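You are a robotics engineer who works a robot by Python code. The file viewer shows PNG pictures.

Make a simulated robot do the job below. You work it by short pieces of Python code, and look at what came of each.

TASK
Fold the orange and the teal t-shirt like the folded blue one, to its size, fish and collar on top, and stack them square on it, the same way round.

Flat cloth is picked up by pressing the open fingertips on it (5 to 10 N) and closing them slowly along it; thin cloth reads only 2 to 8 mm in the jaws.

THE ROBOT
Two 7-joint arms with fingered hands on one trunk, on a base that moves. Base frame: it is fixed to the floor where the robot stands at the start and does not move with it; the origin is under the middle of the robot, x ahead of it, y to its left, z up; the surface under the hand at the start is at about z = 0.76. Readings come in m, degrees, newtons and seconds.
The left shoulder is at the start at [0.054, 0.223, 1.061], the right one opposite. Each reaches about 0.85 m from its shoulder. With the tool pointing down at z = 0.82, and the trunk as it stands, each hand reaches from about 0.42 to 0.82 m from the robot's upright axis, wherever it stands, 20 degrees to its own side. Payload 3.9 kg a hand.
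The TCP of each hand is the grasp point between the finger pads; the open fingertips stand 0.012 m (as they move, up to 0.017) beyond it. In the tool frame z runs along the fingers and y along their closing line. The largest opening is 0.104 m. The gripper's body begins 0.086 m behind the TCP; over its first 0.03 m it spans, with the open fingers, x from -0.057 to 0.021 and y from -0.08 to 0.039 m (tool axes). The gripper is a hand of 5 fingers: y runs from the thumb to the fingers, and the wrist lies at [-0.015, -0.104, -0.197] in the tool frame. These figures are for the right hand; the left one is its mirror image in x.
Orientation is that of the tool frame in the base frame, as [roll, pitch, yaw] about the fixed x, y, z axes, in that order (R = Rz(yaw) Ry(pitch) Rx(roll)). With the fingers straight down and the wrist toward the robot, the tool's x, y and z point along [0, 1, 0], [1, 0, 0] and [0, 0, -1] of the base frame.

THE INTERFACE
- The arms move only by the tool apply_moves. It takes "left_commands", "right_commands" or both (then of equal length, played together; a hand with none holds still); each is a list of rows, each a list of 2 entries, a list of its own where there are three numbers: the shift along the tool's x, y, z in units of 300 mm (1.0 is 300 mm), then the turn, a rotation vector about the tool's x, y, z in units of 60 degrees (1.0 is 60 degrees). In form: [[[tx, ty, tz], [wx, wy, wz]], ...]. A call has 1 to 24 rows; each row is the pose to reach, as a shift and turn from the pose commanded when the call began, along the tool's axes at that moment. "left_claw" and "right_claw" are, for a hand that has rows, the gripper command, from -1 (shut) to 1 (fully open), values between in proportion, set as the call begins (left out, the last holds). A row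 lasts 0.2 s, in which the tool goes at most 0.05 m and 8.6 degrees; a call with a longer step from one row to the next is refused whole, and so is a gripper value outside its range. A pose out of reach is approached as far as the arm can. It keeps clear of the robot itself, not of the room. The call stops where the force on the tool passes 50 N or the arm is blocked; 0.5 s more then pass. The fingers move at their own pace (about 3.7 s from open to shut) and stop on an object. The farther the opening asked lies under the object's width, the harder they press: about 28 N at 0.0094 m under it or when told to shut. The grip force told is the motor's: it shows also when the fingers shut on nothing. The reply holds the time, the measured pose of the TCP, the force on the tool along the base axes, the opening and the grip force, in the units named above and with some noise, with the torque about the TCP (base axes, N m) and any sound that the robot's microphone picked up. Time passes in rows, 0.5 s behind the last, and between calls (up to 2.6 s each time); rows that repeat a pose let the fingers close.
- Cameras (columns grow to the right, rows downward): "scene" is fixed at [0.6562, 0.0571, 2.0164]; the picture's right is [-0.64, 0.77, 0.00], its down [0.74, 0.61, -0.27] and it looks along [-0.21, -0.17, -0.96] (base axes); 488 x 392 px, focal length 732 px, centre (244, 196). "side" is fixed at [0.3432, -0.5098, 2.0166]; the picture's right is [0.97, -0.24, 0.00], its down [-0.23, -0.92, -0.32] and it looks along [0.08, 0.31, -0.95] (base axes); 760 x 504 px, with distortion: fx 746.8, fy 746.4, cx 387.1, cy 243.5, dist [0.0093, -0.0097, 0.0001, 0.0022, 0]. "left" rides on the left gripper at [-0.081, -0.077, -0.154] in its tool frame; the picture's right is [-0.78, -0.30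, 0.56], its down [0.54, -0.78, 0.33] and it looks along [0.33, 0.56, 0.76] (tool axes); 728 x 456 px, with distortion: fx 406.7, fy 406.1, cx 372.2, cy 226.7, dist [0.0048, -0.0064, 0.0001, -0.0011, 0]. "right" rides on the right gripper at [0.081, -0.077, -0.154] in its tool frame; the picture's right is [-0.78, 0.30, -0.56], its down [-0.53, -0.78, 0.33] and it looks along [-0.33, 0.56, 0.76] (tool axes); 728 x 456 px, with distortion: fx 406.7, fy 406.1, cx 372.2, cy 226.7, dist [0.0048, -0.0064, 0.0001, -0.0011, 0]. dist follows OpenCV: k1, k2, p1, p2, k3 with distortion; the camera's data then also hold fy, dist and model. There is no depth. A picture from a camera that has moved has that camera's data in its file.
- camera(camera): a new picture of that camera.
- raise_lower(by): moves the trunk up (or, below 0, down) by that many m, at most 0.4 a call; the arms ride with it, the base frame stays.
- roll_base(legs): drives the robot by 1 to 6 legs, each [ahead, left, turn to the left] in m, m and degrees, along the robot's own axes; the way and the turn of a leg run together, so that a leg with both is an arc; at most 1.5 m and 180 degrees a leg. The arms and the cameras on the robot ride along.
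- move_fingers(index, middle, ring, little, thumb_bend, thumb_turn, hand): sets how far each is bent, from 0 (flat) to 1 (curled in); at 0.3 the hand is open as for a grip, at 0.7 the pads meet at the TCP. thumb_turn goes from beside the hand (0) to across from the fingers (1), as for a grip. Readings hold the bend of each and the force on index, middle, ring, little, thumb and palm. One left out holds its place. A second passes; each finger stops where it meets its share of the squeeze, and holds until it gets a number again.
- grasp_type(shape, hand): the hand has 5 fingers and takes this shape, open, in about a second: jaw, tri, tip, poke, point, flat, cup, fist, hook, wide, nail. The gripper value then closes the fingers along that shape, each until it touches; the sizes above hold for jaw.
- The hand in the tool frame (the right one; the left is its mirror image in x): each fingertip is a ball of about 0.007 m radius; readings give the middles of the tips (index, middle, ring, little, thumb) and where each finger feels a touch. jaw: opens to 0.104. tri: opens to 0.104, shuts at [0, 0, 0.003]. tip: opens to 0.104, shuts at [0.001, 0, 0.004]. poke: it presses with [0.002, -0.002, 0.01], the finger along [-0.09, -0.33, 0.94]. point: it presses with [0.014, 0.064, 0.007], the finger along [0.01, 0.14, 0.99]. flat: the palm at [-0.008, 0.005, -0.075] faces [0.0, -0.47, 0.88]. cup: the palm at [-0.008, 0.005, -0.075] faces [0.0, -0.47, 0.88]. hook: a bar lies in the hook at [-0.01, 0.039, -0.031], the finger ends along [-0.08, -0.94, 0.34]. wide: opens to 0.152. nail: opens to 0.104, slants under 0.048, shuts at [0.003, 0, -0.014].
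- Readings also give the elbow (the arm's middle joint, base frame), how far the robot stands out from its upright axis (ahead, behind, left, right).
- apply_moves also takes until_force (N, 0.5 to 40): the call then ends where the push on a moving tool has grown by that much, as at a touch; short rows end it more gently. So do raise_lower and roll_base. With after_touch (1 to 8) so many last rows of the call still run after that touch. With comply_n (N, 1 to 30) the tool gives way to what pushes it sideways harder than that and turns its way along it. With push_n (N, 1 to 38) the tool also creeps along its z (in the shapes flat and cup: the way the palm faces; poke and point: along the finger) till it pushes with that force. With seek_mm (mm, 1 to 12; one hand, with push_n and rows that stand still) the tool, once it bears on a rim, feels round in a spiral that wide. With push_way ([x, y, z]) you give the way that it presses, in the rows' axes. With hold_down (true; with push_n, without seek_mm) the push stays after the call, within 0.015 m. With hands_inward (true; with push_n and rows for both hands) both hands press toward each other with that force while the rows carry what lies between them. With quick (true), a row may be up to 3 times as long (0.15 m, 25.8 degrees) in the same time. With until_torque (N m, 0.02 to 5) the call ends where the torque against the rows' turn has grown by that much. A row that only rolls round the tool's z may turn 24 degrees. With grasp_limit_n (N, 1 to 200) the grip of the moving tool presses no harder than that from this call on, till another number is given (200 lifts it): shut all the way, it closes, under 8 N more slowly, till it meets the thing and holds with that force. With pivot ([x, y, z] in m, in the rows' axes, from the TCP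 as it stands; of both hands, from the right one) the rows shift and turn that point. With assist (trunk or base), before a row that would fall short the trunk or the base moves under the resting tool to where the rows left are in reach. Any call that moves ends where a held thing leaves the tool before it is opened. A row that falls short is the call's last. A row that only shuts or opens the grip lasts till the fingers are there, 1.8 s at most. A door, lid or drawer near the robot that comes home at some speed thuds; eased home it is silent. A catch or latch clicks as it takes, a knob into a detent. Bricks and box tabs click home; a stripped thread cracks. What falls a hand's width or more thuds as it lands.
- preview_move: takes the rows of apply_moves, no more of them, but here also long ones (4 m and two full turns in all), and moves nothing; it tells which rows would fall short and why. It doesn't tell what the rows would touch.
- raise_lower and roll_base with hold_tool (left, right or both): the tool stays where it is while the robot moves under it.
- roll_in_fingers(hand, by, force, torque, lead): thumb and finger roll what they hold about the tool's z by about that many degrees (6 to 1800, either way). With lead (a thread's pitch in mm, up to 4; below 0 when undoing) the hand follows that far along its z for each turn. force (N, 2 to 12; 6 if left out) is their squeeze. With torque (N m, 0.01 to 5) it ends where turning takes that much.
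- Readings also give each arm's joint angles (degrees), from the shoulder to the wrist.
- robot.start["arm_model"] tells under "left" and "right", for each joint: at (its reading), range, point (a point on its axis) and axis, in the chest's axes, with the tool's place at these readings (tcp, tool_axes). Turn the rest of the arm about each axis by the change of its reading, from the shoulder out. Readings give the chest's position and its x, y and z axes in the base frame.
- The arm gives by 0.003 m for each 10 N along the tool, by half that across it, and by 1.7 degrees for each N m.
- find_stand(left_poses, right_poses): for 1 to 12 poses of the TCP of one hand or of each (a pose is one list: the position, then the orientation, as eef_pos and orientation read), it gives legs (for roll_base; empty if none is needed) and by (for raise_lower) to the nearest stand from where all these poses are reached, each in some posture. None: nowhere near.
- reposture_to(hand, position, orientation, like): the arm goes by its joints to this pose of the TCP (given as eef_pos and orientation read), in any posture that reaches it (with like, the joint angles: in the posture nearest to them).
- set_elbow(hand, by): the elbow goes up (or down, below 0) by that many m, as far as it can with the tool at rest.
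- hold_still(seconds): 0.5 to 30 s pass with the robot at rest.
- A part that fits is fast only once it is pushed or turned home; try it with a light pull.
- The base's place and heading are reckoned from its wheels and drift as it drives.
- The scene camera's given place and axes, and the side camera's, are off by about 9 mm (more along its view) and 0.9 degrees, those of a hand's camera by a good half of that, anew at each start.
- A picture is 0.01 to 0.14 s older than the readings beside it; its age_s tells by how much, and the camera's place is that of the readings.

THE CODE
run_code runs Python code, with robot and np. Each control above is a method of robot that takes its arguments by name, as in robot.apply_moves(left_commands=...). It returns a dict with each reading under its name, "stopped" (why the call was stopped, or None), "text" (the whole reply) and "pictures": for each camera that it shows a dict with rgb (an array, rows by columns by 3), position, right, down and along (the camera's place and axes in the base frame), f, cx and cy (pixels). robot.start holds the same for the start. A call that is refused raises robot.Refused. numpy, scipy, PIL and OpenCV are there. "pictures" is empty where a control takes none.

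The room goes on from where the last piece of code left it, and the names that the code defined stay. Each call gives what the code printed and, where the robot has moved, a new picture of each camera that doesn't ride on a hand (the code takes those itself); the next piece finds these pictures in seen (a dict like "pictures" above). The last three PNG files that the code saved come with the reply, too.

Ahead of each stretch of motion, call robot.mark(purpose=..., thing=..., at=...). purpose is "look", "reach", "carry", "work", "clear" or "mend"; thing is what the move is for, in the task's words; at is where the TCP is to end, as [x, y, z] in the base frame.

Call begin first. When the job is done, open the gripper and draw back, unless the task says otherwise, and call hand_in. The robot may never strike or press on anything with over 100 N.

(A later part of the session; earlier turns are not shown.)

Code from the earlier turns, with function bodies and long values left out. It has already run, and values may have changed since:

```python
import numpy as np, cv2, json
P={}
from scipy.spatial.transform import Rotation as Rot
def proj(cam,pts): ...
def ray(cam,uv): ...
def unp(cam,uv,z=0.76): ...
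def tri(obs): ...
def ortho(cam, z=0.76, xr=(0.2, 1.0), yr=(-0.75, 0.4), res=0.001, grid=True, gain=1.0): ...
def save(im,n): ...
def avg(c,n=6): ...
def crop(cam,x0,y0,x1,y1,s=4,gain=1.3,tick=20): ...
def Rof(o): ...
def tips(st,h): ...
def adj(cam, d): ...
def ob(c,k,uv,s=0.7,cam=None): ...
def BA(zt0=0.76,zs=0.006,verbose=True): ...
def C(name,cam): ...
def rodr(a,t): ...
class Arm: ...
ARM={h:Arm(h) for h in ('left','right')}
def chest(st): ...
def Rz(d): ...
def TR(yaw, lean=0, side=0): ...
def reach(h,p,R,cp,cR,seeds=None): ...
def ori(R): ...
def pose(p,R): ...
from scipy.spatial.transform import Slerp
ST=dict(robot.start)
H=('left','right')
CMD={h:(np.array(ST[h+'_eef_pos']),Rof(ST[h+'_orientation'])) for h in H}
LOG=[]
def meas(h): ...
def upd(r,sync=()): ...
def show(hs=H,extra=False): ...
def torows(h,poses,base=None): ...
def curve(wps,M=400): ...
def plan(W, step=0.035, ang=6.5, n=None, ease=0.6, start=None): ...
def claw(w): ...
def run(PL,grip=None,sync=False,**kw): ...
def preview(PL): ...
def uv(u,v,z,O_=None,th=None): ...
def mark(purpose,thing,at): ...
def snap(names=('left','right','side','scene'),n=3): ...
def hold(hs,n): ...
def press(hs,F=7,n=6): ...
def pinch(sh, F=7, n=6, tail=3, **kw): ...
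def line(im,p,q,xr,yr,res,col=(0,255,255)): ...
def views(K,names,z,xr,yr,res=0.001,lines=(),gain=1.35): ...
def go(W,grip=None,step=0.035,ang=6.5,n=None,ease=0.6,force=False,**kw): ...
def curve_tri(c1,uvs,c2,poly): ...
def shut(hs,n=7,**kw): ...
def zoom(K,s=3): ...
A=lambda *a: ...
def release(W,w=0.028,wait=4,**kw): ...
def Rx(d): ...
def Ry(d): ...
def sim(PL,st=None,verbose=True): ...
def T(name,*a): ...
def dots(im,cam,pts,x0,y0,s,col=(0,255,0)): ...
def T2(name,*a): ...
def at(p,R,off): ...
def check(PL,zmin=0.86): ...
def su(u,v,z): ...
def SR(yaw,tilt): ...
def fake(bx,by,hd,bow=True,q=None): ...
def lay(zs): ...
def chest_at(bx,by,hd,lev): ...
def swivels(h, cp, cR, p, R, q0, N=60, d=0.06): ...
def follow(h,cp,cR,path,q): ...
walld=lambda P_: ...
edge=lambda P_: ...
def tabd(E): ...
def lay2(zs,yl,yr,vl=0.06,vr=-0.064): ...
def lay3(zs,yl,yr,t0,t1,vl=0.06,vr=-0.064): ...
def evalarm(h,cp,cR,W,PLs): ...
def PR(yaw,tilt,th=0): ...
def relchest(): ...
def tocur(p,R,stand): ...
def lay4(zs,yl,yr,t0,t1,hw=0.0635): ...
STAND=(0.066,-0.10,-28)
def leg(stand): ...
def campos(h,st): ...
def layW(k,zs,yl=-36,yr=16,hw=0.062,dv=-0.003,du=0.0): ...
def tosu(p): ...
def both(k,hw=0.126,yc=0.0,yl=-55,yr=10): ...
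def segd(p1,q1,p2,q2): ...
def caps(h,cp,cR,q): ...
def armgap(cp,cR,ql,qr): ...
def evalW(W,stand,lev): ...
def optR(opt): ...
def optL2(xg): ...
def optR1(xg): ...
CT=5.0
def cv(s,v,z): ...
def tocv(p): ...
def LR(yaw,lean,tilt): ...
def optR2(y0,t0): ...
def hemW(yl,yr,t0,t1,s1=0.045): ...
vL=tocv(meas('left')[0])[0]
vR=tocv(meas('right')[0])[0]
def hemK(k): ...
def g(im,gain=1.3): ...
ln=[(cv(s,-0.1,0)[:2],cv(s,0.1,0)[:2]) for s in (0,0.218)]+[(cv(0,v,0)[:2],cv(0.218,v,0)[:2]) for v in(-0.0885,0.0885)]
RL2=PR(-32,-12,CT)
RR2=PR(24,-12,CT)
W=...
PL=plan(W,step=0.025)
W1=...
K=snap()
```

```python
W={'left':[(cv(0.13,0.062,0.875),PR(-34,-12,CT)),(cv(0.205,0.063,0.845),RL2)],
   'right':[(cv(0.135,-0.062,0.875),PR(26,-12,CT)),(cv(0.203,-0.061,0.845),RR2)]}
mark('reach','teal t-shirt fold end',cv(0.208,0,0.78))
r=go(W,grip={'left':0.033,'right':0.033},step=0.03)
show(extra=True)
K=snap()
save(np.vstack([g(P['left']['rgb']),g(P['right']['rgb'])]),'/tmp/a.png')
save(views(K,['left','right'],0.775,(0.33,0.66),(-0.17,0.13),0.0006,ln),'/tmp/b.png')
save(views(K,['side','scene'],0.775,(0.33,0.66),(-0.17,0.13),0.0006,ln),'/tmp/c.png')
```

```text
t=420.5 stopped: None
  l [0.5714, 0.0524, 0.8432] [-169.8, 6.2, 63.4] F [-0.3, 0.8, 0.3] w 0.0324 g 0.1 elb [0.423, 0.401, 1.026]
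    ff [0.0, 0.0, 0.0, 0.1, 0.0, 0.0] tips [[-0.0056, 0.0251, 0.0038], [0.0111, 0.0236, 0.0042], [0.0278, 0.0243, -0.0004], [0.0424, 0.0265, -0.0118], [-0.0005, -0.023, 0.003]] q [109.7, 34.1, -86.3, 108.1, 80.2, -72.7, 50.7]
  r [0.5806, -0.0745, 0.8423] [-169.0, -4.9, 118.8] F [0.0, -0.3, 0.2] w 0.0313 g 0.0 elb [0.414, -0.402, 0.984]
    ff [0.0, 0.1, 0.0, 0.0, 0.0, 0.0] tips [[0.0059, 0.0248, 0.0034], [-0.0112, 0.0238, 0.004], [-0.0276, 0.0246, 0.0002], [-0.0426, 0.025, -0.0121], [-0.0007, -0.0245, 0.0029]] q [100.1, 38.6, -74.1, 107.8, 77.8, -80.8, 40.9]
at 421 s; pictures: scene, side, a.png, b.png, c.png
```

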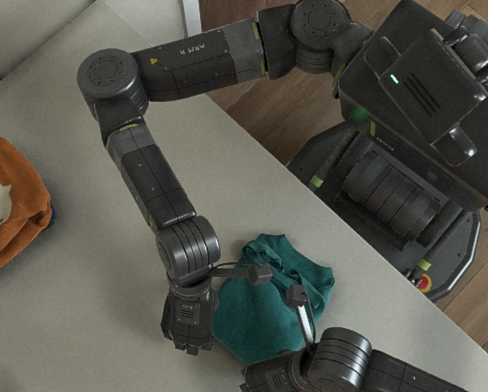

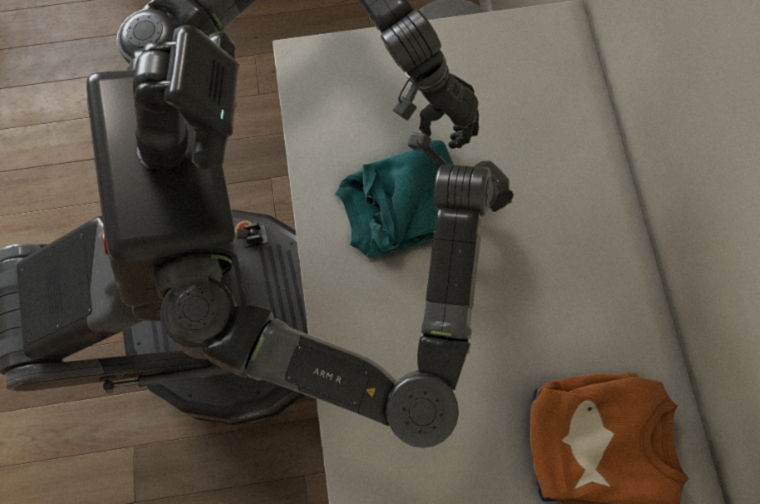

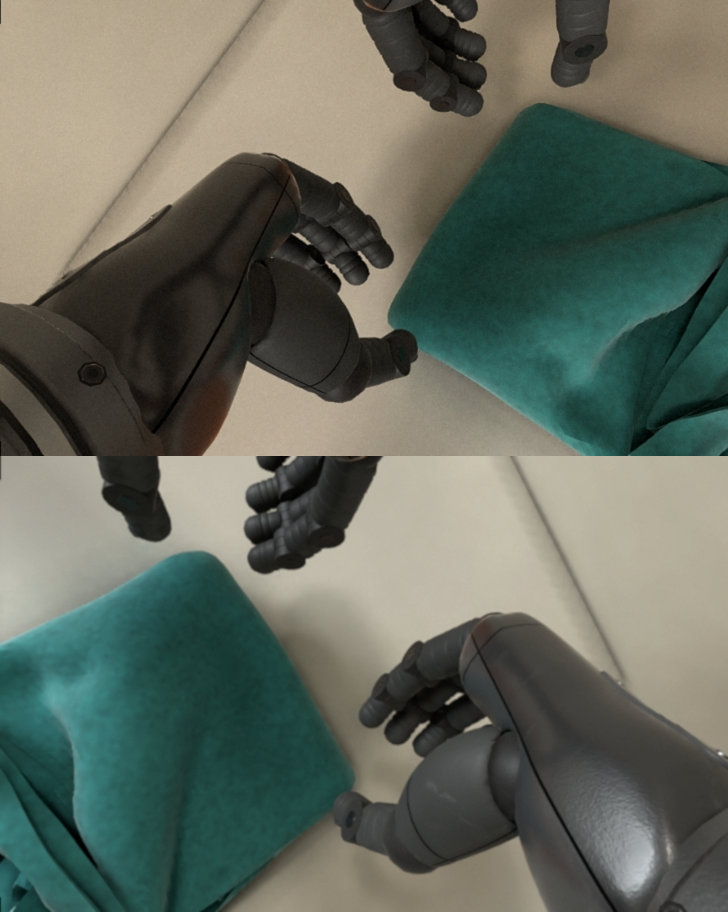

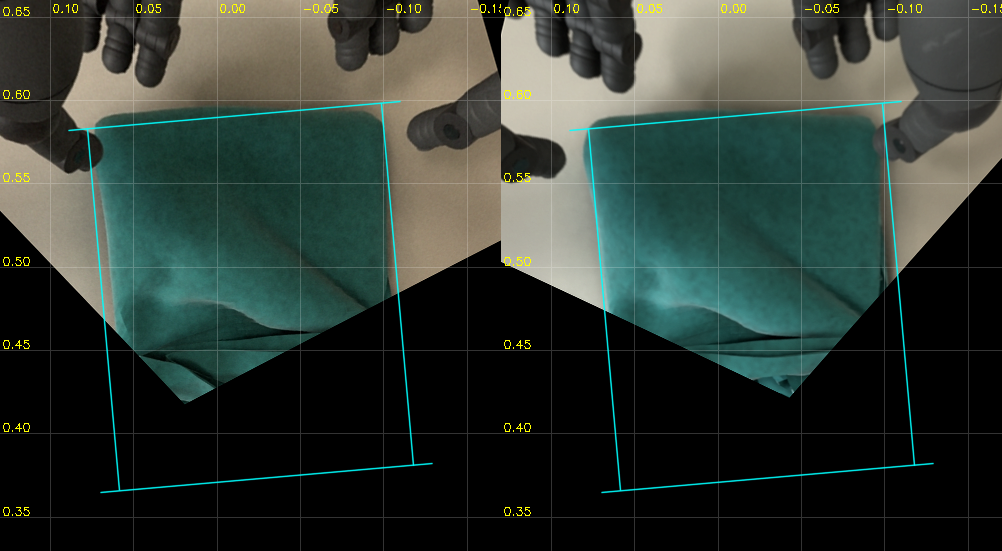

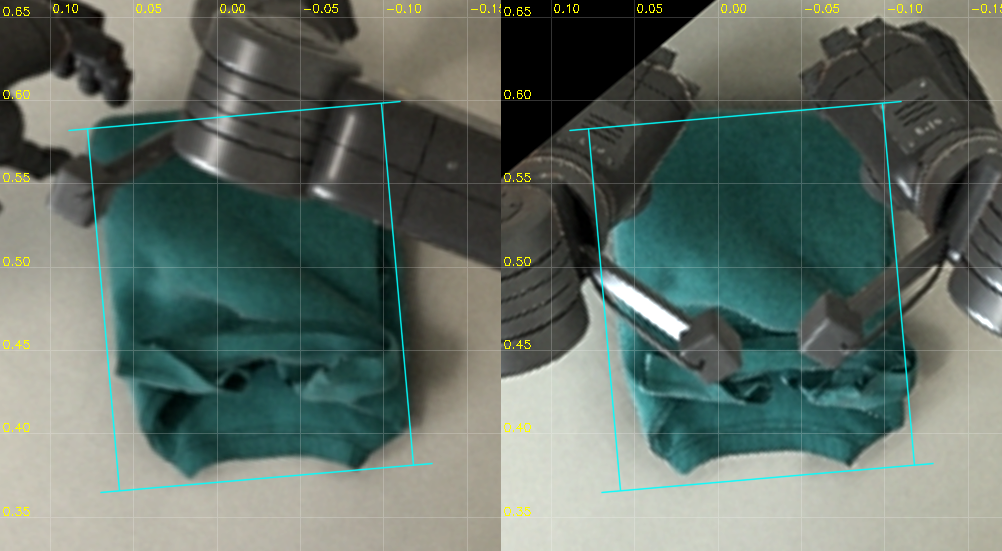

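```python
L236=[L for L in LOG if 'time_s' in L and 235<L['time_s']<237 and 'chest position' in L][-1]
print(L236['chest position'],L236['robot x, y, heading'],L236['trunk travel left (down, up)'],L236['left_orientation'],L236['right_orientation'])
print(ST['chest position'],ST['robot x, y, heading'],ST['trunk travel left (down, up)'])
bx,by,hd=L236['robot x, y, heading'];cp0,cR0=chest(L236)
rp=Rz(-hd)@(cp0-A(bx,by,0));rR=Rz(-hd)@cR0
def chest_c(stand): return A(stand[0],stand[1],0)+Rz(stand[2])@rp,Rz(stand[2])@rR
zs=0.83
cpn,cRn=chest_c(ST['robot x, y, heading'])
PG={'left':(A(0.584,0.0505,0.7785),PR(-32,-12,2.5)),'right':(A(0.587,-0.0735,0.7785),PR(24,-12,2.5))}
carry={h:tocur(*layW([(0.10,0.275,42)],zs)[h][0],STAND) for h in H}
print(carry['left'][0],carry['right'][0])
qs={}
for h in H:
    q=np.radians(ST[h+'_joint angles'])
    st0=(PG[h][0]+A(0,0,0.066),PG[h][1])
    q=ARM[h].ik(cRn.T@(st0[0]-cpn),cRn.T@st0[1],q,it=80,marg=3)[0]
    PL=plan({h:[(A(0.59,PG[h][0][1],0.98),Slerp([0,1],Rot.from_matrix([PG[h][1],carry[h][1]]))(0.4).as_matrix()),carry[h]]},start={h:st0})
    E,Wr,er,Q=follow(h,cpn,cRn,PL[h],q);print(h,len(PL[h]),np.round(Q[-1]),np.round(E[-1],3),er);qs[h]=np.radians(Q[-1])
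cps,cRs=chest_c(STAND)
lay=[(0.10,0.275,42),(0.18,0.272,48),(0.216,0.24,50),(0.208,0.203,50),(0.168,0.175,48),(0.112,0.14,44),(0.058,0.093,38),(0.034,0.06,35),(0.020,0.047,34),(0.014,0.036,33),(0.010,0.060,33),(0.0,0.105,33)]
W=layW(lay,zs)
PL=plan({h:W[h][1:] for h in H},start={h:W[h][0] for h in H})
EL,WL,er,QL=follow('left',cps,cRs,[W['left'][0]]+PL['left'],qs['left']);print('left lay er',er,'elbow tabd',tabd(EL).min(),np.round(QL[[0,-1]]))
sw=swivels('right',cps,cRs,*W['right'][0],qs['right'])
sw.sort(key=lambda a:a[1][2])
for q,e in sw[::3]:
    E,Wr,er,Q=follow('right',cps,cRs,[W['right'][0]]+PL['right'],q)
    gap=min(armgap(cps,cRs,np.radians(a),np.radians(b)) for a,b in zip(QL[::3],Q[::3]))
    print(np.round(e,3),np.round(np.degrees(q)),'er %.4f wall E %.3f W %.3f tabd %.3f gap %.3f'%(er,walld(E).min(),walld(Wr).min(),tabd(E).min(),gap))
```

```text
[0.0138, 0.0593, 1.0767] [0.0008, 0.0606, 0.1] [-0.194, 0.197] [143.9, -23.2, 76.8] [139.2, 10.4, 117.6]
[0.1081, 0.009, 1.0057] [0.0637, 0.0113, 0.2] [-0.128, 0.263]
[0.78444202 0.00353776 1.105     ] [ 0.81757958 -0.11595242  1.105     ]
left 15 [116.  12. -93.  73.  38. -59.  50.] [0.425 0.28  1.168] 0.0001628008929312334
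right 16 [100.  33. -70.  73.  61. -35.  12.] [ 0.399 -0.376  1.085] 0.00012849558141961816
left lay er 0.0001535561603321344 elbow tabd 0.2862470059979991 [[116.  12. -93.  73.  38. -59.  50.]
 [100.  14. -95.  96.  25. -73.  67.]]
[ 0.279 -0.468  0.966] [ 76.   0.  -0.  73.  27. -66. -28.] er 0.0002 wall E 0.193 W 0.101 tabd 0.089 gap 0.005
[ 0.287 -0.455  0.967] [ 76.  -3.   4.  73.  24. -68. -31.] er 0.0002 wall E 0.208 W 0.101 tabd 0.083 gap 0.005
[ 0.268 -0.489  0.968] [ 76.   5.  -7.  73.  31. -64. -23.] er 0.0002 wall E 0.172 W 0.101 tabd 0.099 gap 0.005
[ 0.297 -0.434  0.97 ] [ 77.  -7.  11.  73.  20. -69. -36.] er 0.0002 wall E 0.214 W 0.101 tabd 0.078 gap 0.005
[ 0.256 -0.508  0.972] [ 77.   9. -13.  73.  36. -61. -19.] er 0.0002 wall E 0.151 W 0.101 tabd 0.111 gap 0.005
[ 0.306 -0.414  0.977] [ 78. -11.  17.  73.  16. -71. -41.] er 0.0002 wall E 0.219 W 0.101 tabd 0.078 gap 0.005
[ 0.245 -0.527  0.98 ] [ 78.  13. -20.  73.  39. -58. -14.] er 0.0002 wall E 0.125 W 0.101 tabd 0.125 gap 0.005
[ 0.314 -0.395  0.986] [ 79. -16.  24.  73.  11. -72. -45.] er 0.0002 wall E 0.225 W 0.101 tabd 0.086 gap 0.005
[ 0.233 -0.543  0.99 ] [ 80.  17. -26.  73.  43. -55. -10.] er 0.0002 wall E 0.100 W 0.101 tabd 0.141 gap 0.005
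[ 0.32  -0.377  0.997] [ 81. -19.  30.  73.   7. -73. -50.] er 0.0002 wall E 0.230 W 0.101 tabd 0.086 gap 0.005
[ 0.218 -0.563  1.007] [ 83.  22. -36.  73.  48. -51.  -5.] er 0.0001 wall E 0.072 W 0.101 tabd 0.164 gap 0.005
[ 0.208 -0.575  1.022] [ 86.  25. -43.  73.  51. -47.  -1.] er 0.0002 wall E 0.055 W 0.101 tabd 0.181 gap 0.005
[ 0.199 -0.584  1.039] [ 89.  28. -50.  73.  54. -44.   3.] er 0.0002 wall E 0.041 W 0.101 tabd 0.197 gap 0.005
[ 0.19  -0.592  1.056] [ 93.  31. -58.  73.  57. -41.   6.] er 0.0002 wall E 0.031 W 0.101 tabd 0.213 gap 0.005
[ 0.183 -0.597  1.073] [ 97.  32. -65.  73.  59. -37.  10.] er 0.0002 wall E 0.024 W 0.101 tabd 0.226 gap 0.005
[ 0.177 -0.6    1.091] [101.  34. -73.  73.  62. -34.  13.] er 0.0002 wall E 0.019 W 0.101 tabd 0.236 gap 0.005
[ 0.171 -0.602  1.11 ] [105.  35. -80.  73.  64. -30.  17.] er 0.0002 wall E 0.016 W 0.101 tabd 0.244 gap 0.005
[ 0.167 -0.601  1.128] [110.  35. -88.  73.  66. -26.  20.] er 0.0002 wall E 0.015 W 0.101 tabd 0.248 gap 0.005
[ 0.164 -0.599  1.146] [114.  35. -96.  73.  67. -23.  24.] er 0.0105 wall E 0.050 W 0.101 tabd 0.302 gap 0.005
[ 0.161 -0.595  1.164] [ 118.   34. -103.   73.   68.  -19.   28.] er 0.0105 wall E 0.050 W 0.101 tabd 0.305 gap 0.005
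[ 0.16  -0.589  1.182] [ 122.   33. -111.   73.   69.  -16.   33.] er 0.0105 wall E 0.050 W 0.101 tabd 0.306 gap 0.005
[ 0.16  -0.582  1.198] [ 126.   32. -117.   73.   68.  -12.   38.] er 0.0005 wall E 0.012 W 0.101 tabd 0.256 gap 0.005
[ 0.16  -0.574  1.212] [ 129.   30. -123.   73.   66.   -9.   45.] er 0.0002 wall E 0.012 W 0.101 tabd 0.256 gap 0.005
[ 0.161 -0.568  1.222] [ 131.   29. -128.   73.   61.   -7.   52.] er 0.0002 wall E 0.012 W 0.101 tabd 0.256 gap 0.005
[ 0.162 -0.563  1.228] [ 133.   28. -131.   73.   56.   -6.   60.] er 0.0002 wall E 0.010 W 0.101 tabd 0.265 gap 0.005
[ 0.163 -0.56   1.233] [ 133.   27. -133.   73.   49.   -5.   68.] er 0.0002 wall E 0.007 W 0.101 tabd 0.278 gap 0.005
[ 0.163 -0.557  1.236] [ 134.   27. -134.   73.   43.   -4.   76.] er 0.0002 wall E 0.006 W 0.101 tabd 0.292 gap 0.005
[ 0.164 -0.555  1.239] [ 135.   26. -135.   73.   36.   -4.   83.] er 0.0002 wall E 0.007 W 0.101 tabd 0.306 gap 0.005
[ 0.164 -0.554  1.241] [ 135.   26. -136.   73.   29.   -3.   91.] er 0.0002 wall E 0.010 W 0.101 tabd 0.319 gap 0.005
[ 0.164 -0.552  1.242] [ 135.   26. -137.   73.   22.   -3.   99.] er 0.0002 wall E 0.014 W 0.101 tabd 0.332 gap 0.005
[ 0.165 -0.551  1.244] [ 136.   25. -138.   73.   15.   -3.  106.] er 0.0002 wall E 0.018 W 0.101 tabd 0.337 gap 0.005
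[ 0.165 -0.549  1.246] [ 136.   25. -138.   73.    8.   -3.  114.] er 0.0002 wall E 0.021 W 0.101 tabd 0.338 gap 0.005
[ 0.166 -0.548  1.247] [ 136.   25. -139.   73.    1.   -3.  121.] er 0.0002 wall E 0.026 W 0.101 tabd 0.336 gap 0.005
[ 0.166 -0.547  1.248] [ 137.   24. -140.   73.   -6.   -3.  129.] er 0.0002 wall E 0.031 W 0.101 tabd 0.333 gap 0.005
[ 0.166 -0.545  1.25 ] [ 137.   24. -140.   73.  -13.   -3.  136.] er 0.0002 wall E 0.036 W 0.101 tabd 0.330 gap 0.005
at 421 s; pictures: none, as the robot has not moved
```

```python
W={h:[(PG[h][0]+A(0,0,0.025),PG[h][1]),PG[h]] for h in H}
PL=plan(W,step=0.02);o=check(PL)
mark('reach','teal t-shirt fold end',(PG['left'][0]+PG['right'][0])/2)
r=go(W,step=0.02)
show()
r=press(H,4,4)
show(extra=True)
K=snap(('left','right'))
save(np.vstack([g(P['left']['rgb']),g(P['right']['rgb'])]),'/tmp/a.png')
```

```text
left elbow min z 0.991 min y 0.397 end [0.429 0.397 0.991] wrist end [0.562 0.1   0.939] minz 0.939 q [103.  33. -90. 105.  74. -66.  47.] err 0.0002
right elbow min z 0.953 min y -0.402 end [ 0.411 -0.402  0.953] wrist end [ 0.563 -0.117  0.941] minz 0.941 q [ 94.  39. -78. 108.  70. -75.  44.] err 0.0002
t=421.9 stopped: None
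  l [0.5831, 0.0518, 0.7768] [-169.6, 6.2, 61.0] F [-0.2, 0.7, 1.4] w 0.0325 g 0.0 elb [0.426, 0.398, 0.988]
  r [0.5865, -0.0748, 0.7766] [-169.0, -4.5, 116.0] F [0.4, 0.0, 1.7] w 0.0315 g 0.0 elb [0.409, -0.402, 0.951]
t=423.4 stopped: None
  l [0.5831, 0.0521, 0.7764] [-169.7, 6.1, 61.0] F [0.0, 0.6, 4.1] w 0.0307 g 0.0 elb [0.426, 0.399, 0.988]
    ff [0.0, 2.8, 0.1, 0.1, 0.1, 0.0] tips [[-0.0056, 0.0251, 0.0038], [0.0111, 0.0236, 0.0042], [0.0278, 0.0243, -0.0004], [0.0424, 0.0265, -0.0118], [0.0004, -0.0235, 0.004]] q [102.2, 33.6, -89.3, 105.6, 73.5, -66.8, 47.3]
  r [0.5866, -0.0748, 0.7757] [-169.2, -4.4, 116.1] F [1.2, 0.3, 3.9] w 0.033 g 0.0 elb [0.409, -0.403, 0.95]
    ff [0.0, 2.9, 0.0, 0.0, 0.0, 0.1] tips [[0.0059, 0.0248, 0.0034], [-0.0108, 0.0229, 0.0042], [-0.0276, 0.0246, 0.0002], [-0.0426, 0.025, -0.0121], [0.0006, -0.0248, 0.003]] q [93.0, 38.8, -77.5, 108.1, 68.8, -75.6, 43.9]
at 424 s; pictures: scene, side, a.png
```

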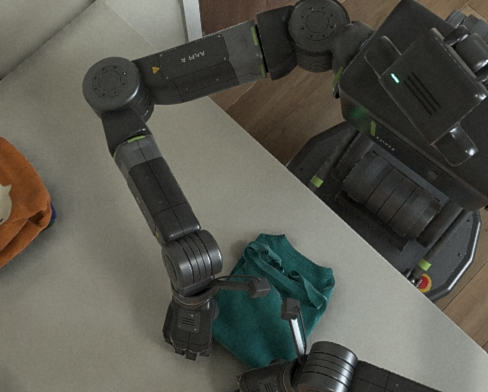

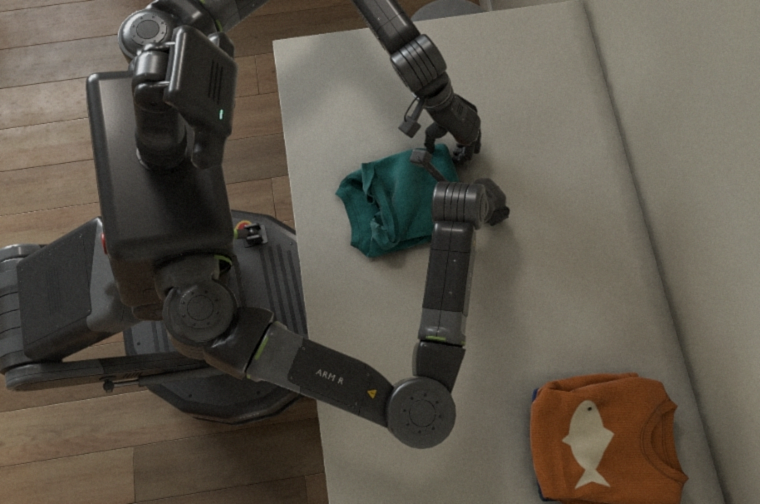

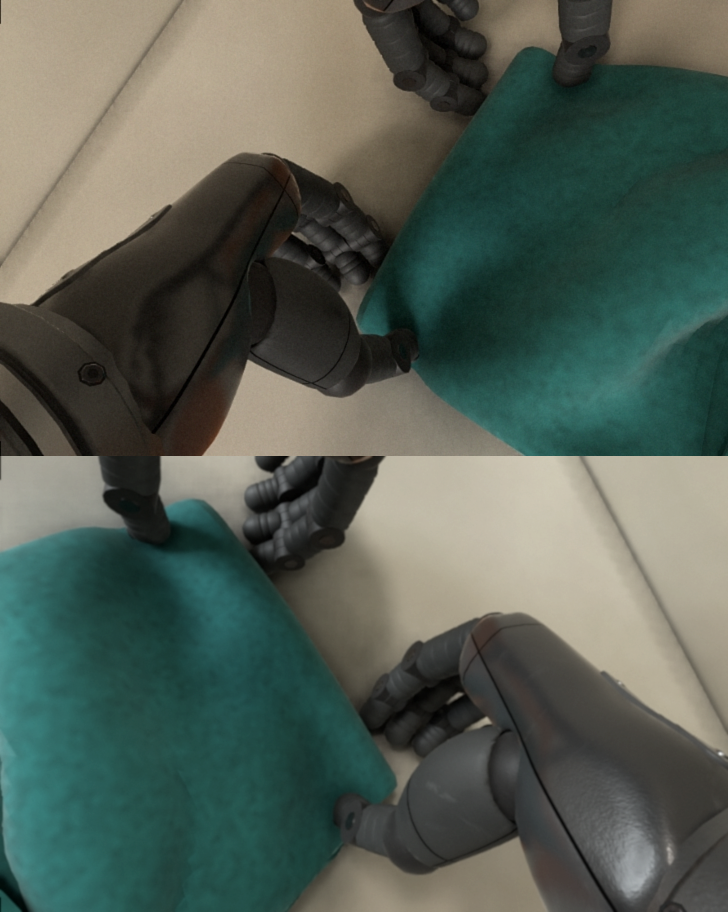

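```python
r=pinch({'left':-0.005,'right':-0.005},F=4,n=7,tail=3,grasp_limit_n=7)
show(extra=True)
def gaps():
    for h in H:
        t=np.array(ST[h+'_fingertips']);print(h,'gap idx %.4f mid %.4f'%(t[0,1]-t[4,1],t[1,1]-t[4,1]),end=' | ')
    print('sep %.4f'%np.linalg.norm(meas('left')[0]-meas('right')[0]))
gaps()
K=snap(('left','right'))
save(np.vstack([g(P['left']['rgb']),g(P['right']['rgb'])]),'/tmp/a.png')
```

```text
t=428.7 stopped: None
  l [0.5787, 0.0537, 0.7754] [-169.7, 6.4, 61.1] F [-0.2, -2.0, 3.7] w 0.0 g 6.3 elb [0.424, 0.402, 0.987]
    ff [0.0, 0.0, 0.0, 0.0, 0.0, 0.0] tips [[-0.006, 0.0058, 0.0052], [0.0102, 0.005, 0.0053], [0.0275, -0.0004, 0.0008], [0.0428, 0.002, -0.013], [-0.0003, -0.0135, 0.0037]] q [101.9, 34.3, -89.2, 106.7, 73.3, -66.7, 47.7]
  r [0.5821, -0.0763, 0.775] [-169.2, -4.6, 116.1] F [1.0, 2.5, 3.9] w 0.0 g 7.1 elb [0.407, -0.406, 0.949]
    ff [0.0, 0.0, 0.0, 0.1, 0.1, 0.1] tips [[0.0074, 0.0032, 0.0049], [-0.0117, 0.0019, 0.0041], [-0.0286, 0.0003, -0.0004], [-0.0432, 0.0018, -0.0121], [0.0005, -0.0142, 0.0041]] q [92.7, 39.5, -77.3, 109.1, 68.8, -75.6, 44.4]
left gap idx 0.0193 mid 0.0185 | right gap idx 0.0174 mid 0.0161 | sep 0.1300
at 429 s; pictures: scene, side, a.png
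```

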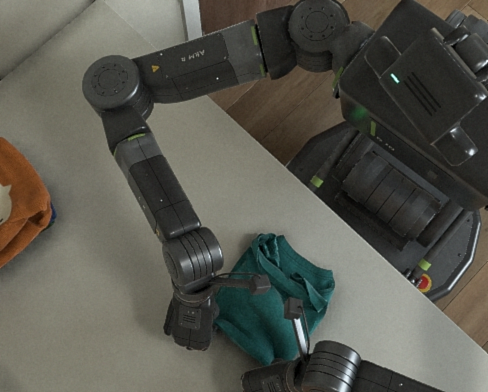

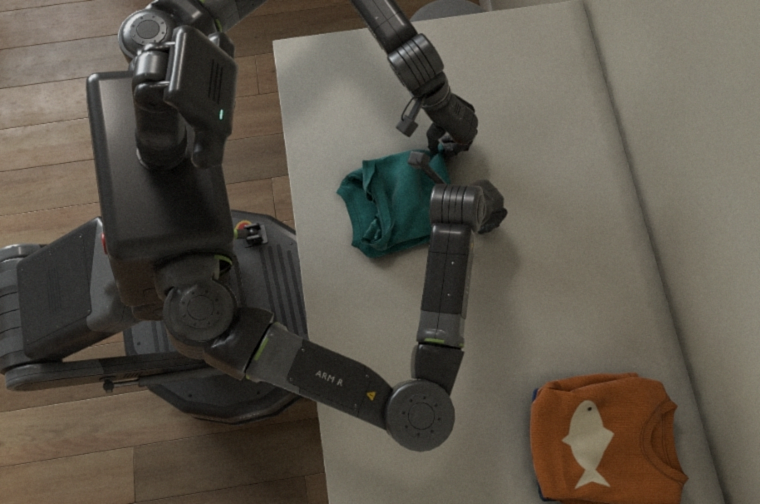

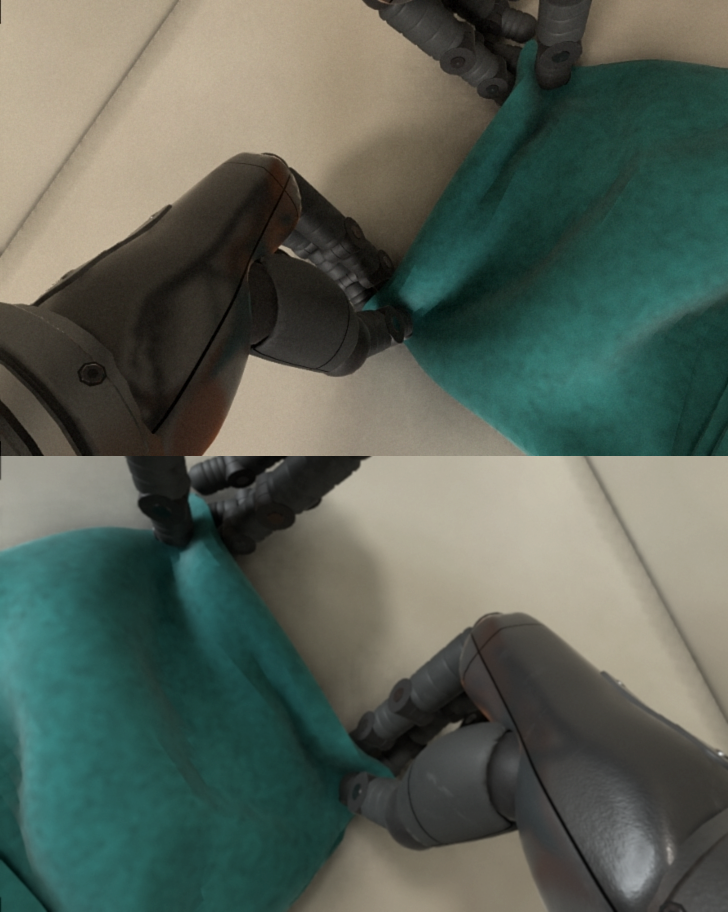

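```python
mark('carry','teal t-shirt',su(0.014,0,zs+0.036))
W={'left':[(A(0.577,0.0512,0.80),PR(-32,-11,2.5)),(A(0.572,0.0505,0.865),PR(-33,-4,3))],
   'right':[(A(0.5815,-0.0738,0.80),PR(24,-11,2.5)),(A(0.579,-0.0730,0.865),PR(23,-4,3))]}
r=go(W,step=0.025)
show();gaps()
K=snap(('left','right'))
save(np.vstack([g(P['left']['rgb']),g(P['right']['rgb'])]),'/tmp/a.png')
```

```text
t=430.1 stopped: None
  l [0.5713, 0.0506, 0.8641] [-176.6, 2.5, 59.8] F [-0.4, -0.5, -0.3] w 0.0 g 7.0 elb [0.418, 0.407, 1.03]
  r [0.5778, -0.0738, 0.865] [-176.3, -1.4, 116.3] F [-0.2, 0.6, -0.1] w 0.0 g 7.1 elb [0.409, -0.408, 0.987]
left gap idx 0.0193 mid 0.0185 | right gap idx 0.0174 mid 0.0180 | sep 0.1246
at 430 s; pictures: scene, side, a.png
```

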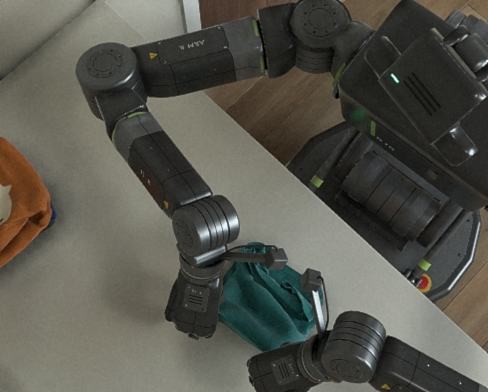

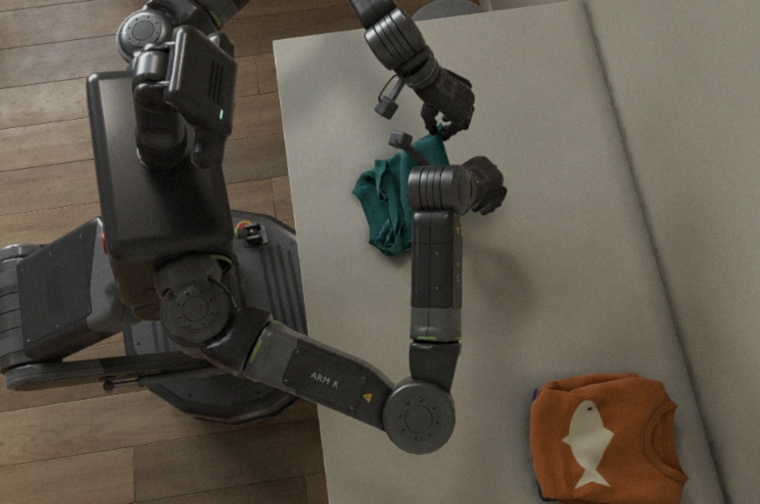

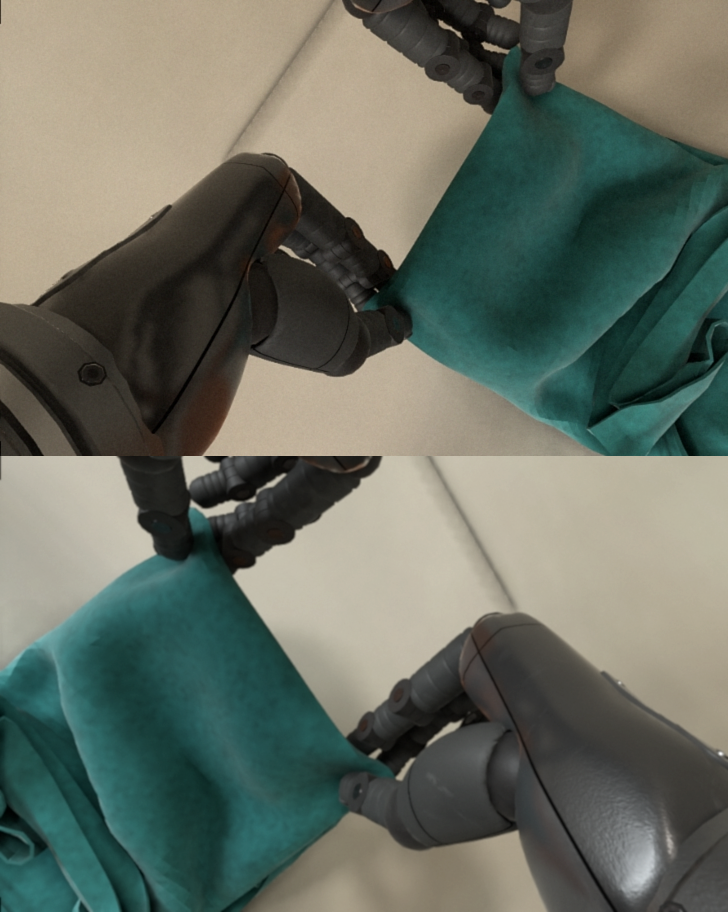

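```python
HW=0.0615
carry={h:tocur(*layW([(0.10,0.275,42)],zs,hw=HW)[h][0],STAND) for h in H}
def mix(h,a,x,z):
    p0,R0=CMD[h];p1,R1=carry[h]
    p=p0+(p1-p0)*a;c=(CMD['left'][0]+CMD['right'][0])/2*(1-a)+(carry['left'][0]+carry['right'][0])/2*a
    p=p+A(x-c[0],0,0);p[2]=z
    return p,Slerp([0,1],Rot.from_matrix([R0,R1]))(a).as_matrix()
W={h:[mix(h,0.2,0.58,0.94),mix(h,0.5,0.635,1.01),(carry[h][0]-A(0,0,0.066),carry[h][1])] for h in H}
PL=plan(W,step=0.03);o=check(PL)
print([round(float(np.linalg.norm(a[0]-b[0])),4) for a,b in zip(PL['left'],PL['right'])])
r=go(W,step=0.03)
show();gaps()
if not r['stopped']:
    r=upd(robot.raise_lower(by=0.066),sync=H)
    show(extra=True);gaps();print(ST['trunk travel left (down, up)'],ST['chest position'])
K=snap(('left','right'))
save(np.vstack([g(P['left']['rgb']),g(P['right']['rgb'])]),'/tmp/a.png')
```

```text
left elbow min z 1.036 min y 0.293 end [0.451 0.293 1.096] wrist end [0.636 0.018 1.12 ] minz 1.032 q [122.  14. -91.  81.  37. -65.  51.] err 0.0001
right elbow min z 0.990 min y -0.423 end [ 0.422 -0.39   0.997] wrist end [ 0.682 -0.189  1.11 ] minz 1.032 q [102.  36. -64.  82.  55. -41.  16.] err 0.0001
[0.1236, 0.1235, 0.1233, 0.1231, 0.123, 0.1229, 0.1227, 0.1226, 0.1226, 0.1226, 0.1227, 0.1227, 0.1228, 0.1229, 0.1229, 0.123]
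t=434.1 stopped: None
  l [0.7843, 0.0027, 1.0379] [144.1, -23.3, 77.0] F [-0.1, -0.8, 0.6] w 0.0 g 6.9 elb [0.449, 0.295, 1.097]
  r [0.8159, -0.1166, 1.0393] [138.8, 10.9, 117.7] F [-0.6, -0.4, -0.2] w 0.0 g 7.5 elb [0.419, -0.394, 0.998]
left gap idx 0.0170 mid 0.0158 | right gap idx 0.0174 mid 0.0195 | sep 0.1234
t=435.6 stopped: None
  l [0.7861, 0.0025, 1.1019] [144.0, -23.5, 77.0] F [0.3, -0.2, -0.2] w 0.0 g 7.1 elb [0.441, 0.244, 1.047]
    ff [0.0, 0.1, 0.1, 0.0, 0.0, 0.0] tips [[-0.006, 0.0058, 0.0052], [0.0114, 0.0046, 0.006], [0.0275, -0.0004, 0.0008], [0.0428, 0.002, -0.013], [-0.001, -0.0112, 0.0046]] q [91.4, 4.6, -53.7, 74.1, 14.3, -71.2, 23.4]
  r [0.8177, -0.1165, 1.1031] [139.1, 10.7, 117.4] F [-0.6, -0.5, -0.3] w 0.0 g 6.8 elb [0.414, -0.34, 1.018]
    ff [0.0, 0.0, 0.1, 0.0, 0.0, 0.0] tips [[0.0074, 0.0032, 0.0049], [-0.0114, 0.0053, 0.0058], [-0.0286, 0.0003, -0.0004], [-0.0432, 0.0018, -0.0121], [0.0005, -0.0142, 0.0041]] q [84.7, 25.2, -41.1, 74.7, 49.0, -48.8, -0.3]
left gap idx 0.0170 mid 0.0158 | right gap idx 0.0174 mid 0.0195 | sep 0.1231
[-0.194, 0.197] [0.0793, 0.008, 1.0773]
at 436 s; pictures: scene, side, a.png
```

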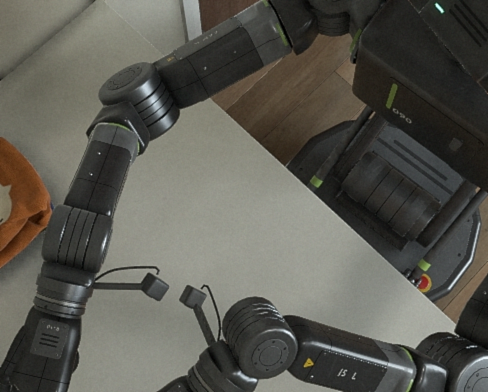

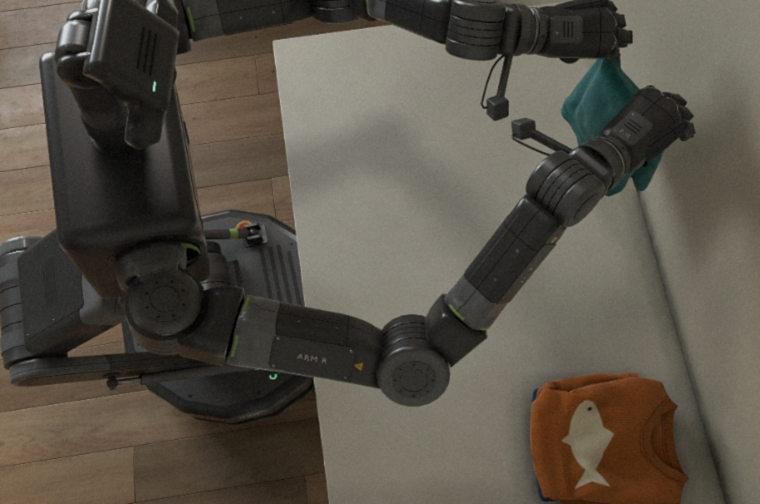

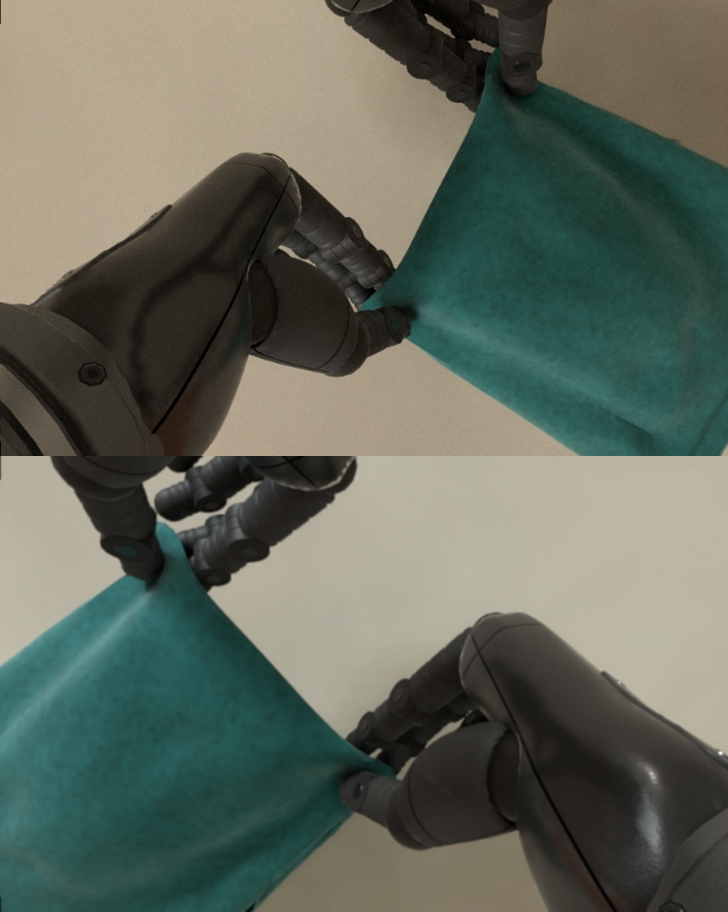

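```python
mark('carry','teal t-shirt',su(0.10,0,zs+0.275))
r=upd(robot.set_elbow(hand='right',by=-0.042))
show(extra=True);gaps()
cp,cR=chest(ST)
rp,rR=relchest();cps,cRs=chest_c(STAND)
W=layW(lay,zs,hw=HW)
PL=plan({h:W[h][1:] for h in H},start={h:W[h][0] for h in H})
ok=True
for h in H:
    E,Wr,er,Q=follow(h,cps,cRs,[W[h][0]]+PL[h],np.radians(ST[h+'_joint angles']))
    print(h,'er %.4f wall E %.3f W %.3f tabd %.3f'%(er,walld(E).min(),walld(Wr).min(),tabd(E).min()))
    ok&=er<0.002 and walld(E).min()>0.115 and tabd(E).min()>0.105
print(ok,leg(STAND))
if ok:
    r=upd(robot.roll_base(legs=[leg(STAND)]),sync=H)
    show(extra=True);gaps();print(ST['robot x, y, heading'])
    print([np.round(tosu(meas(h)[0]),4) for h in H])
    K=snap()
    save(np.vstack([g(P['left']['rgb']),g(P['right']['rgb'])]),'/tmp/a.png')
```

```text
t=437.5 stopped: None
  l [0.7845, 0.0026, 1.1039] [143.9, -23.4, 77.0] F [-0.2, -0.2, 0.1] w 0.0 g 6.9 elb [0.44, 0.245, 1.048]
    ff [0.1, 0.1, 0.1, 0.0, 0.1, 0.1] tips [[-0.006, 0.0058, 0.0052], [0.0114, 0.0046, 0.006], [0.0275, -0.0004, 0.0008], [0.0428, 0.002, -0.013], [-0.001, -0.0112, 0.0046]] q [91.4, 4.7, -53.8, 74.3, 14.3, -71.2, 23.6]
  r [0.8161, -0.1162, 1.1053] [139.0, 10.8, 117.4] F [-0.6, -0.4, -0.3] w 0.0 g 6.9 elb [0.422, -0.287, 0.981]
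    ff [0.1, 0.0, 0.1, 0.0, 0.0, 0.1] tips [[0.0074, 0.0032, 0.0049], [-0.0114, 0.0053, 0.0058], [-0.0286, 0.0003, -0.0004], [-0.0432, 0.0018, -0.0121], [0.0005, -0.0142, 0.0041]] q [77.7, 14.5, -21.2, 74.8, 39.3, -58.3, -12.3]
left gap idx 0.0170 mid 0.0158 | right gap idx 0.0174 mid 0.0195 | sep 0.1229
left er 0.0001 wall E 0.581 W 0.311 tabd 0.140
right er 0.0001 wall E 0.118 W 0.101 tabd 0.128
True [0.029264517246914545, -0.10858086684423571, -28.2]
t=439.9 stopped: None
  l [0.6974, -0.4498, 1.1036] [144.1, -23.2, 48.6] F [0.1, -0.6, 0.1] w 0.0 g 7.3 elb [0.51, -0.073, 1.048]
    ff [0.1, 0.1, 0.0, 0.1, 0.0, 0.0] tips [[-0.006, 0.0058, 0.0052], [0.0114, 0.0046, 0.006], [0.0275, -0.0004, 0.0008], [0.0428, 0.002, -0.013], [-0.001, -0.0112, 0.0046]] q [91.5, 4.7, -53.7, 74.2, 14.5, -71.4, 23.7]
  r [0.6689, -0.5697, 1.1055] [138.9, 10.8, 88.9] F [-0.5, 0.1, -0.2] w 0.0 g 7.0 elb [0.24, -0.532, 0.981]
    ff [0.1, 0.0, 0.0, 0.1, 0.0, 0.1] tips [[0.0074, 0.0032, 0.0049], [-0.0114, 0.0053, 0.0058], [-0.0286, 0.0003, -0.0004], [-0.0432, 0.0018, -0.0121], [0.0001, -0.014, 0.0037]] q [77.8, 14.5, -21.2, 74.8, 39.4, -58.2, -12.3]
left gap idx 0.0170 mid 0.0158 | right gap idx 0.0172 mid 0.0193 | sep 0.1233
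[0.0679, -0.0991, -28.1]
[array([[0.1  , 0.057, 1.104]]), array([[ 0.099, -0.067,  1.106]])]
at 441 s; pictures: scene, side, a.png
```

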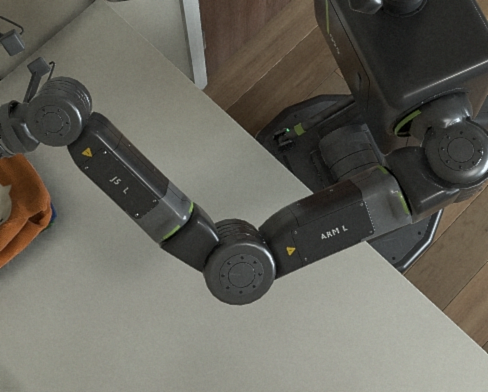

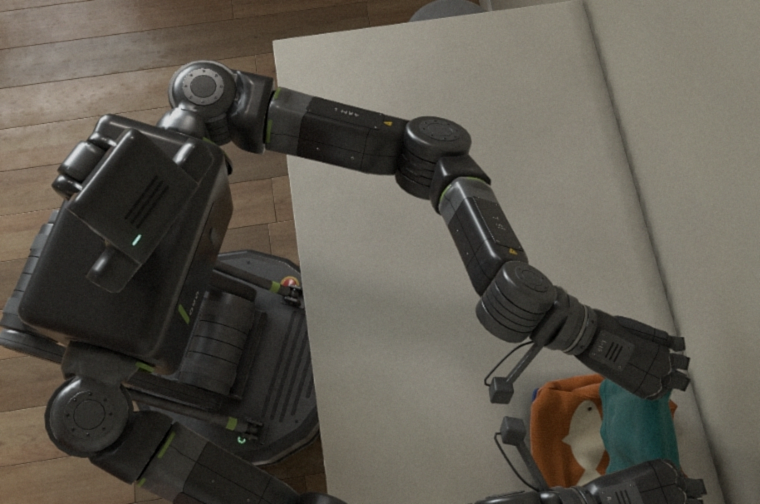

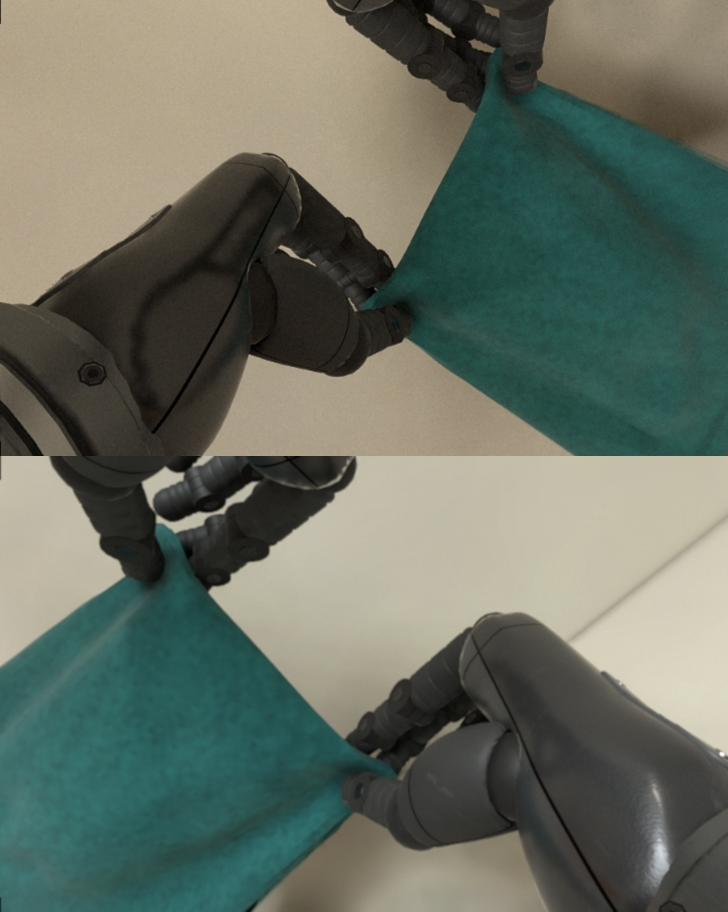

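```python
Lp=[L for L in LOG if 'time_s' in L and 435<L['time_s']<436.5][-1]
def campos(L,h):
    p=np.array(L[h+'_eef_pos']);R=Rot.from_euler('xyz',L[h+'_orientation'],degrees=True).as_matrix()
    return p+R@A(-0.081 if h=='left' else 0.081,-0.077,-0.154)
for L,obs in((Lp,{'left':(497,107),'right':(523,129)}),(ST,{'left':(500,390),'right':(513,430)})):
    for h in H:
        print(h,np.round(campos(L,h),3),np.round(proj(K['side'],campos(L,h)),1),obs[h])
im=crop(P['side'],470,340,720,504,s=4,gain=1.5)
def dr(im,p,q,col,x0=470,y0=340,s=4):
    a=np.ravel(proj(K['side'],p));b=np.ravel(proj(K['side'],q))
    cv2.line(im,(int((a[0]-x0+.5)*s),int((a[1]-y0+.5)*s)),(int((b[0]-x0+.5)*s),int((b[1]-y0+.5)*s)),col,1)
for z,col in((0.775,(255,255,0)),(0.83,(0,255,255))):
    c=[su(0,0.0885,z),su(0.216,0.0885,z),su(0.216,-0.0885,z),su(0,-0.0885,z)]
    for i in range(4): dr(im,c[i],c[(i+1)%4],col)
save(im,'/tmp/b.png')
```

```text
left [ 0.613 -0.066  1.142] [[507.9 102.3]] (497, 107)
right [ 0.634 -0.108  1.153] [[534.2 122.7]] (523, 129)
left [ 0.513 -0.428  1.145] [[515.6 390.6]] (500, 390)
right [ 0.511 -0.475  1.155] [[528.1 430.7]] (513, 430)
at 441 s; pictures: b.png
```

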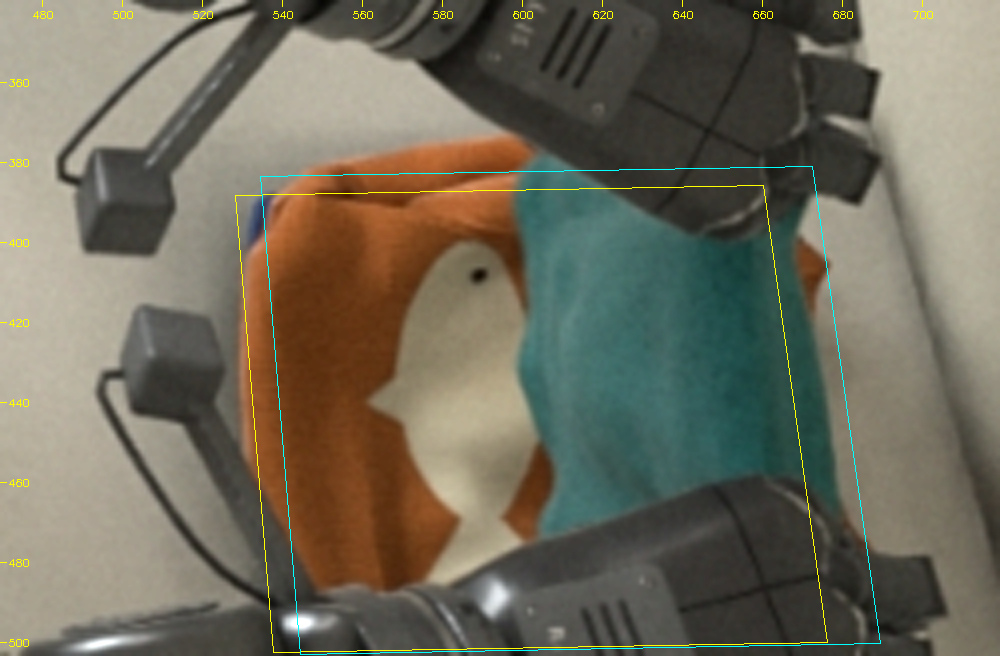

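```python
W=layW([(0.18,0.272,48),(0.213,0.24,50)],zs,hw=HW,dv=0.002)
PL=plan(W,step=0.02);o=check(PL);print(preview(PL)['text'][:60],tabd(o['right'][0]).min())
mark('carry','teal t-shirt',su(0.014,0,zs+0.036))
r=go(W,step=0.02)
show();gaps()
K=snap()
save(np.vstack([g(P['left']['rgb']),g(P['right']['rgb'])]),'/tmp/a.png')
def sidev(zz=(0.775,0.83)):
    im=crop(P['side'],470,340,760,504,s=4,gain=1.5)
    for z,col in zip(zz,((255,255,0),(0,255,255))):
        c=[su(0,0.0885,z),su(0.216,0.0885,z),su(0.216,-0.0885,z),su(0,-0.0885,z)]
        for i in range(4): dr(im,c[i],c[(i+1)%4],col)
    return im
save(sidev(),'/tmp/b.png')
```

```text
left elbow min z 1.048 min y -0.093 end [ 0.501 -0.093  1.048] wrist end [ 0.675 -0.382  1.131] minz 1.131 q [ 92.   1. -56.  47.   7. -43.  23.] err 0.0000
right elbow min z 0.983 min y -0.530 end [ 0.292 -0.482  1.035] wrist end [ 0.619 -0.586  1.119] minz 1.119 q [ 88.   2. -20.  32.  56. -29. -44.] err 0.0001
every row is in reach
left fingertips at the last pose, as n 0.22287351182623982
t=445.2 stopped: None
  l [0.8092, -0.4658, 1.0706] [136.0, -26.8, 52.3] F [-0.4, -0.6, 0.3] w 0.0 g 7.2 elb [0.501, -0.09, 1.046]
  r [0.7816, -0.5873, 1.071] [131.4, 12.2, 87.8] F [-0.7, 0.3, -0.1] w 0.0 g 6.8 elb [0.288, -0.486, 1.037]
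left gap idx 0.0170 mid 0.0158 | right gap idx 0.0172 mid 0.0193 | sep 0.1246
at 446 s; pictures: scene, side, a.png, b.png
```

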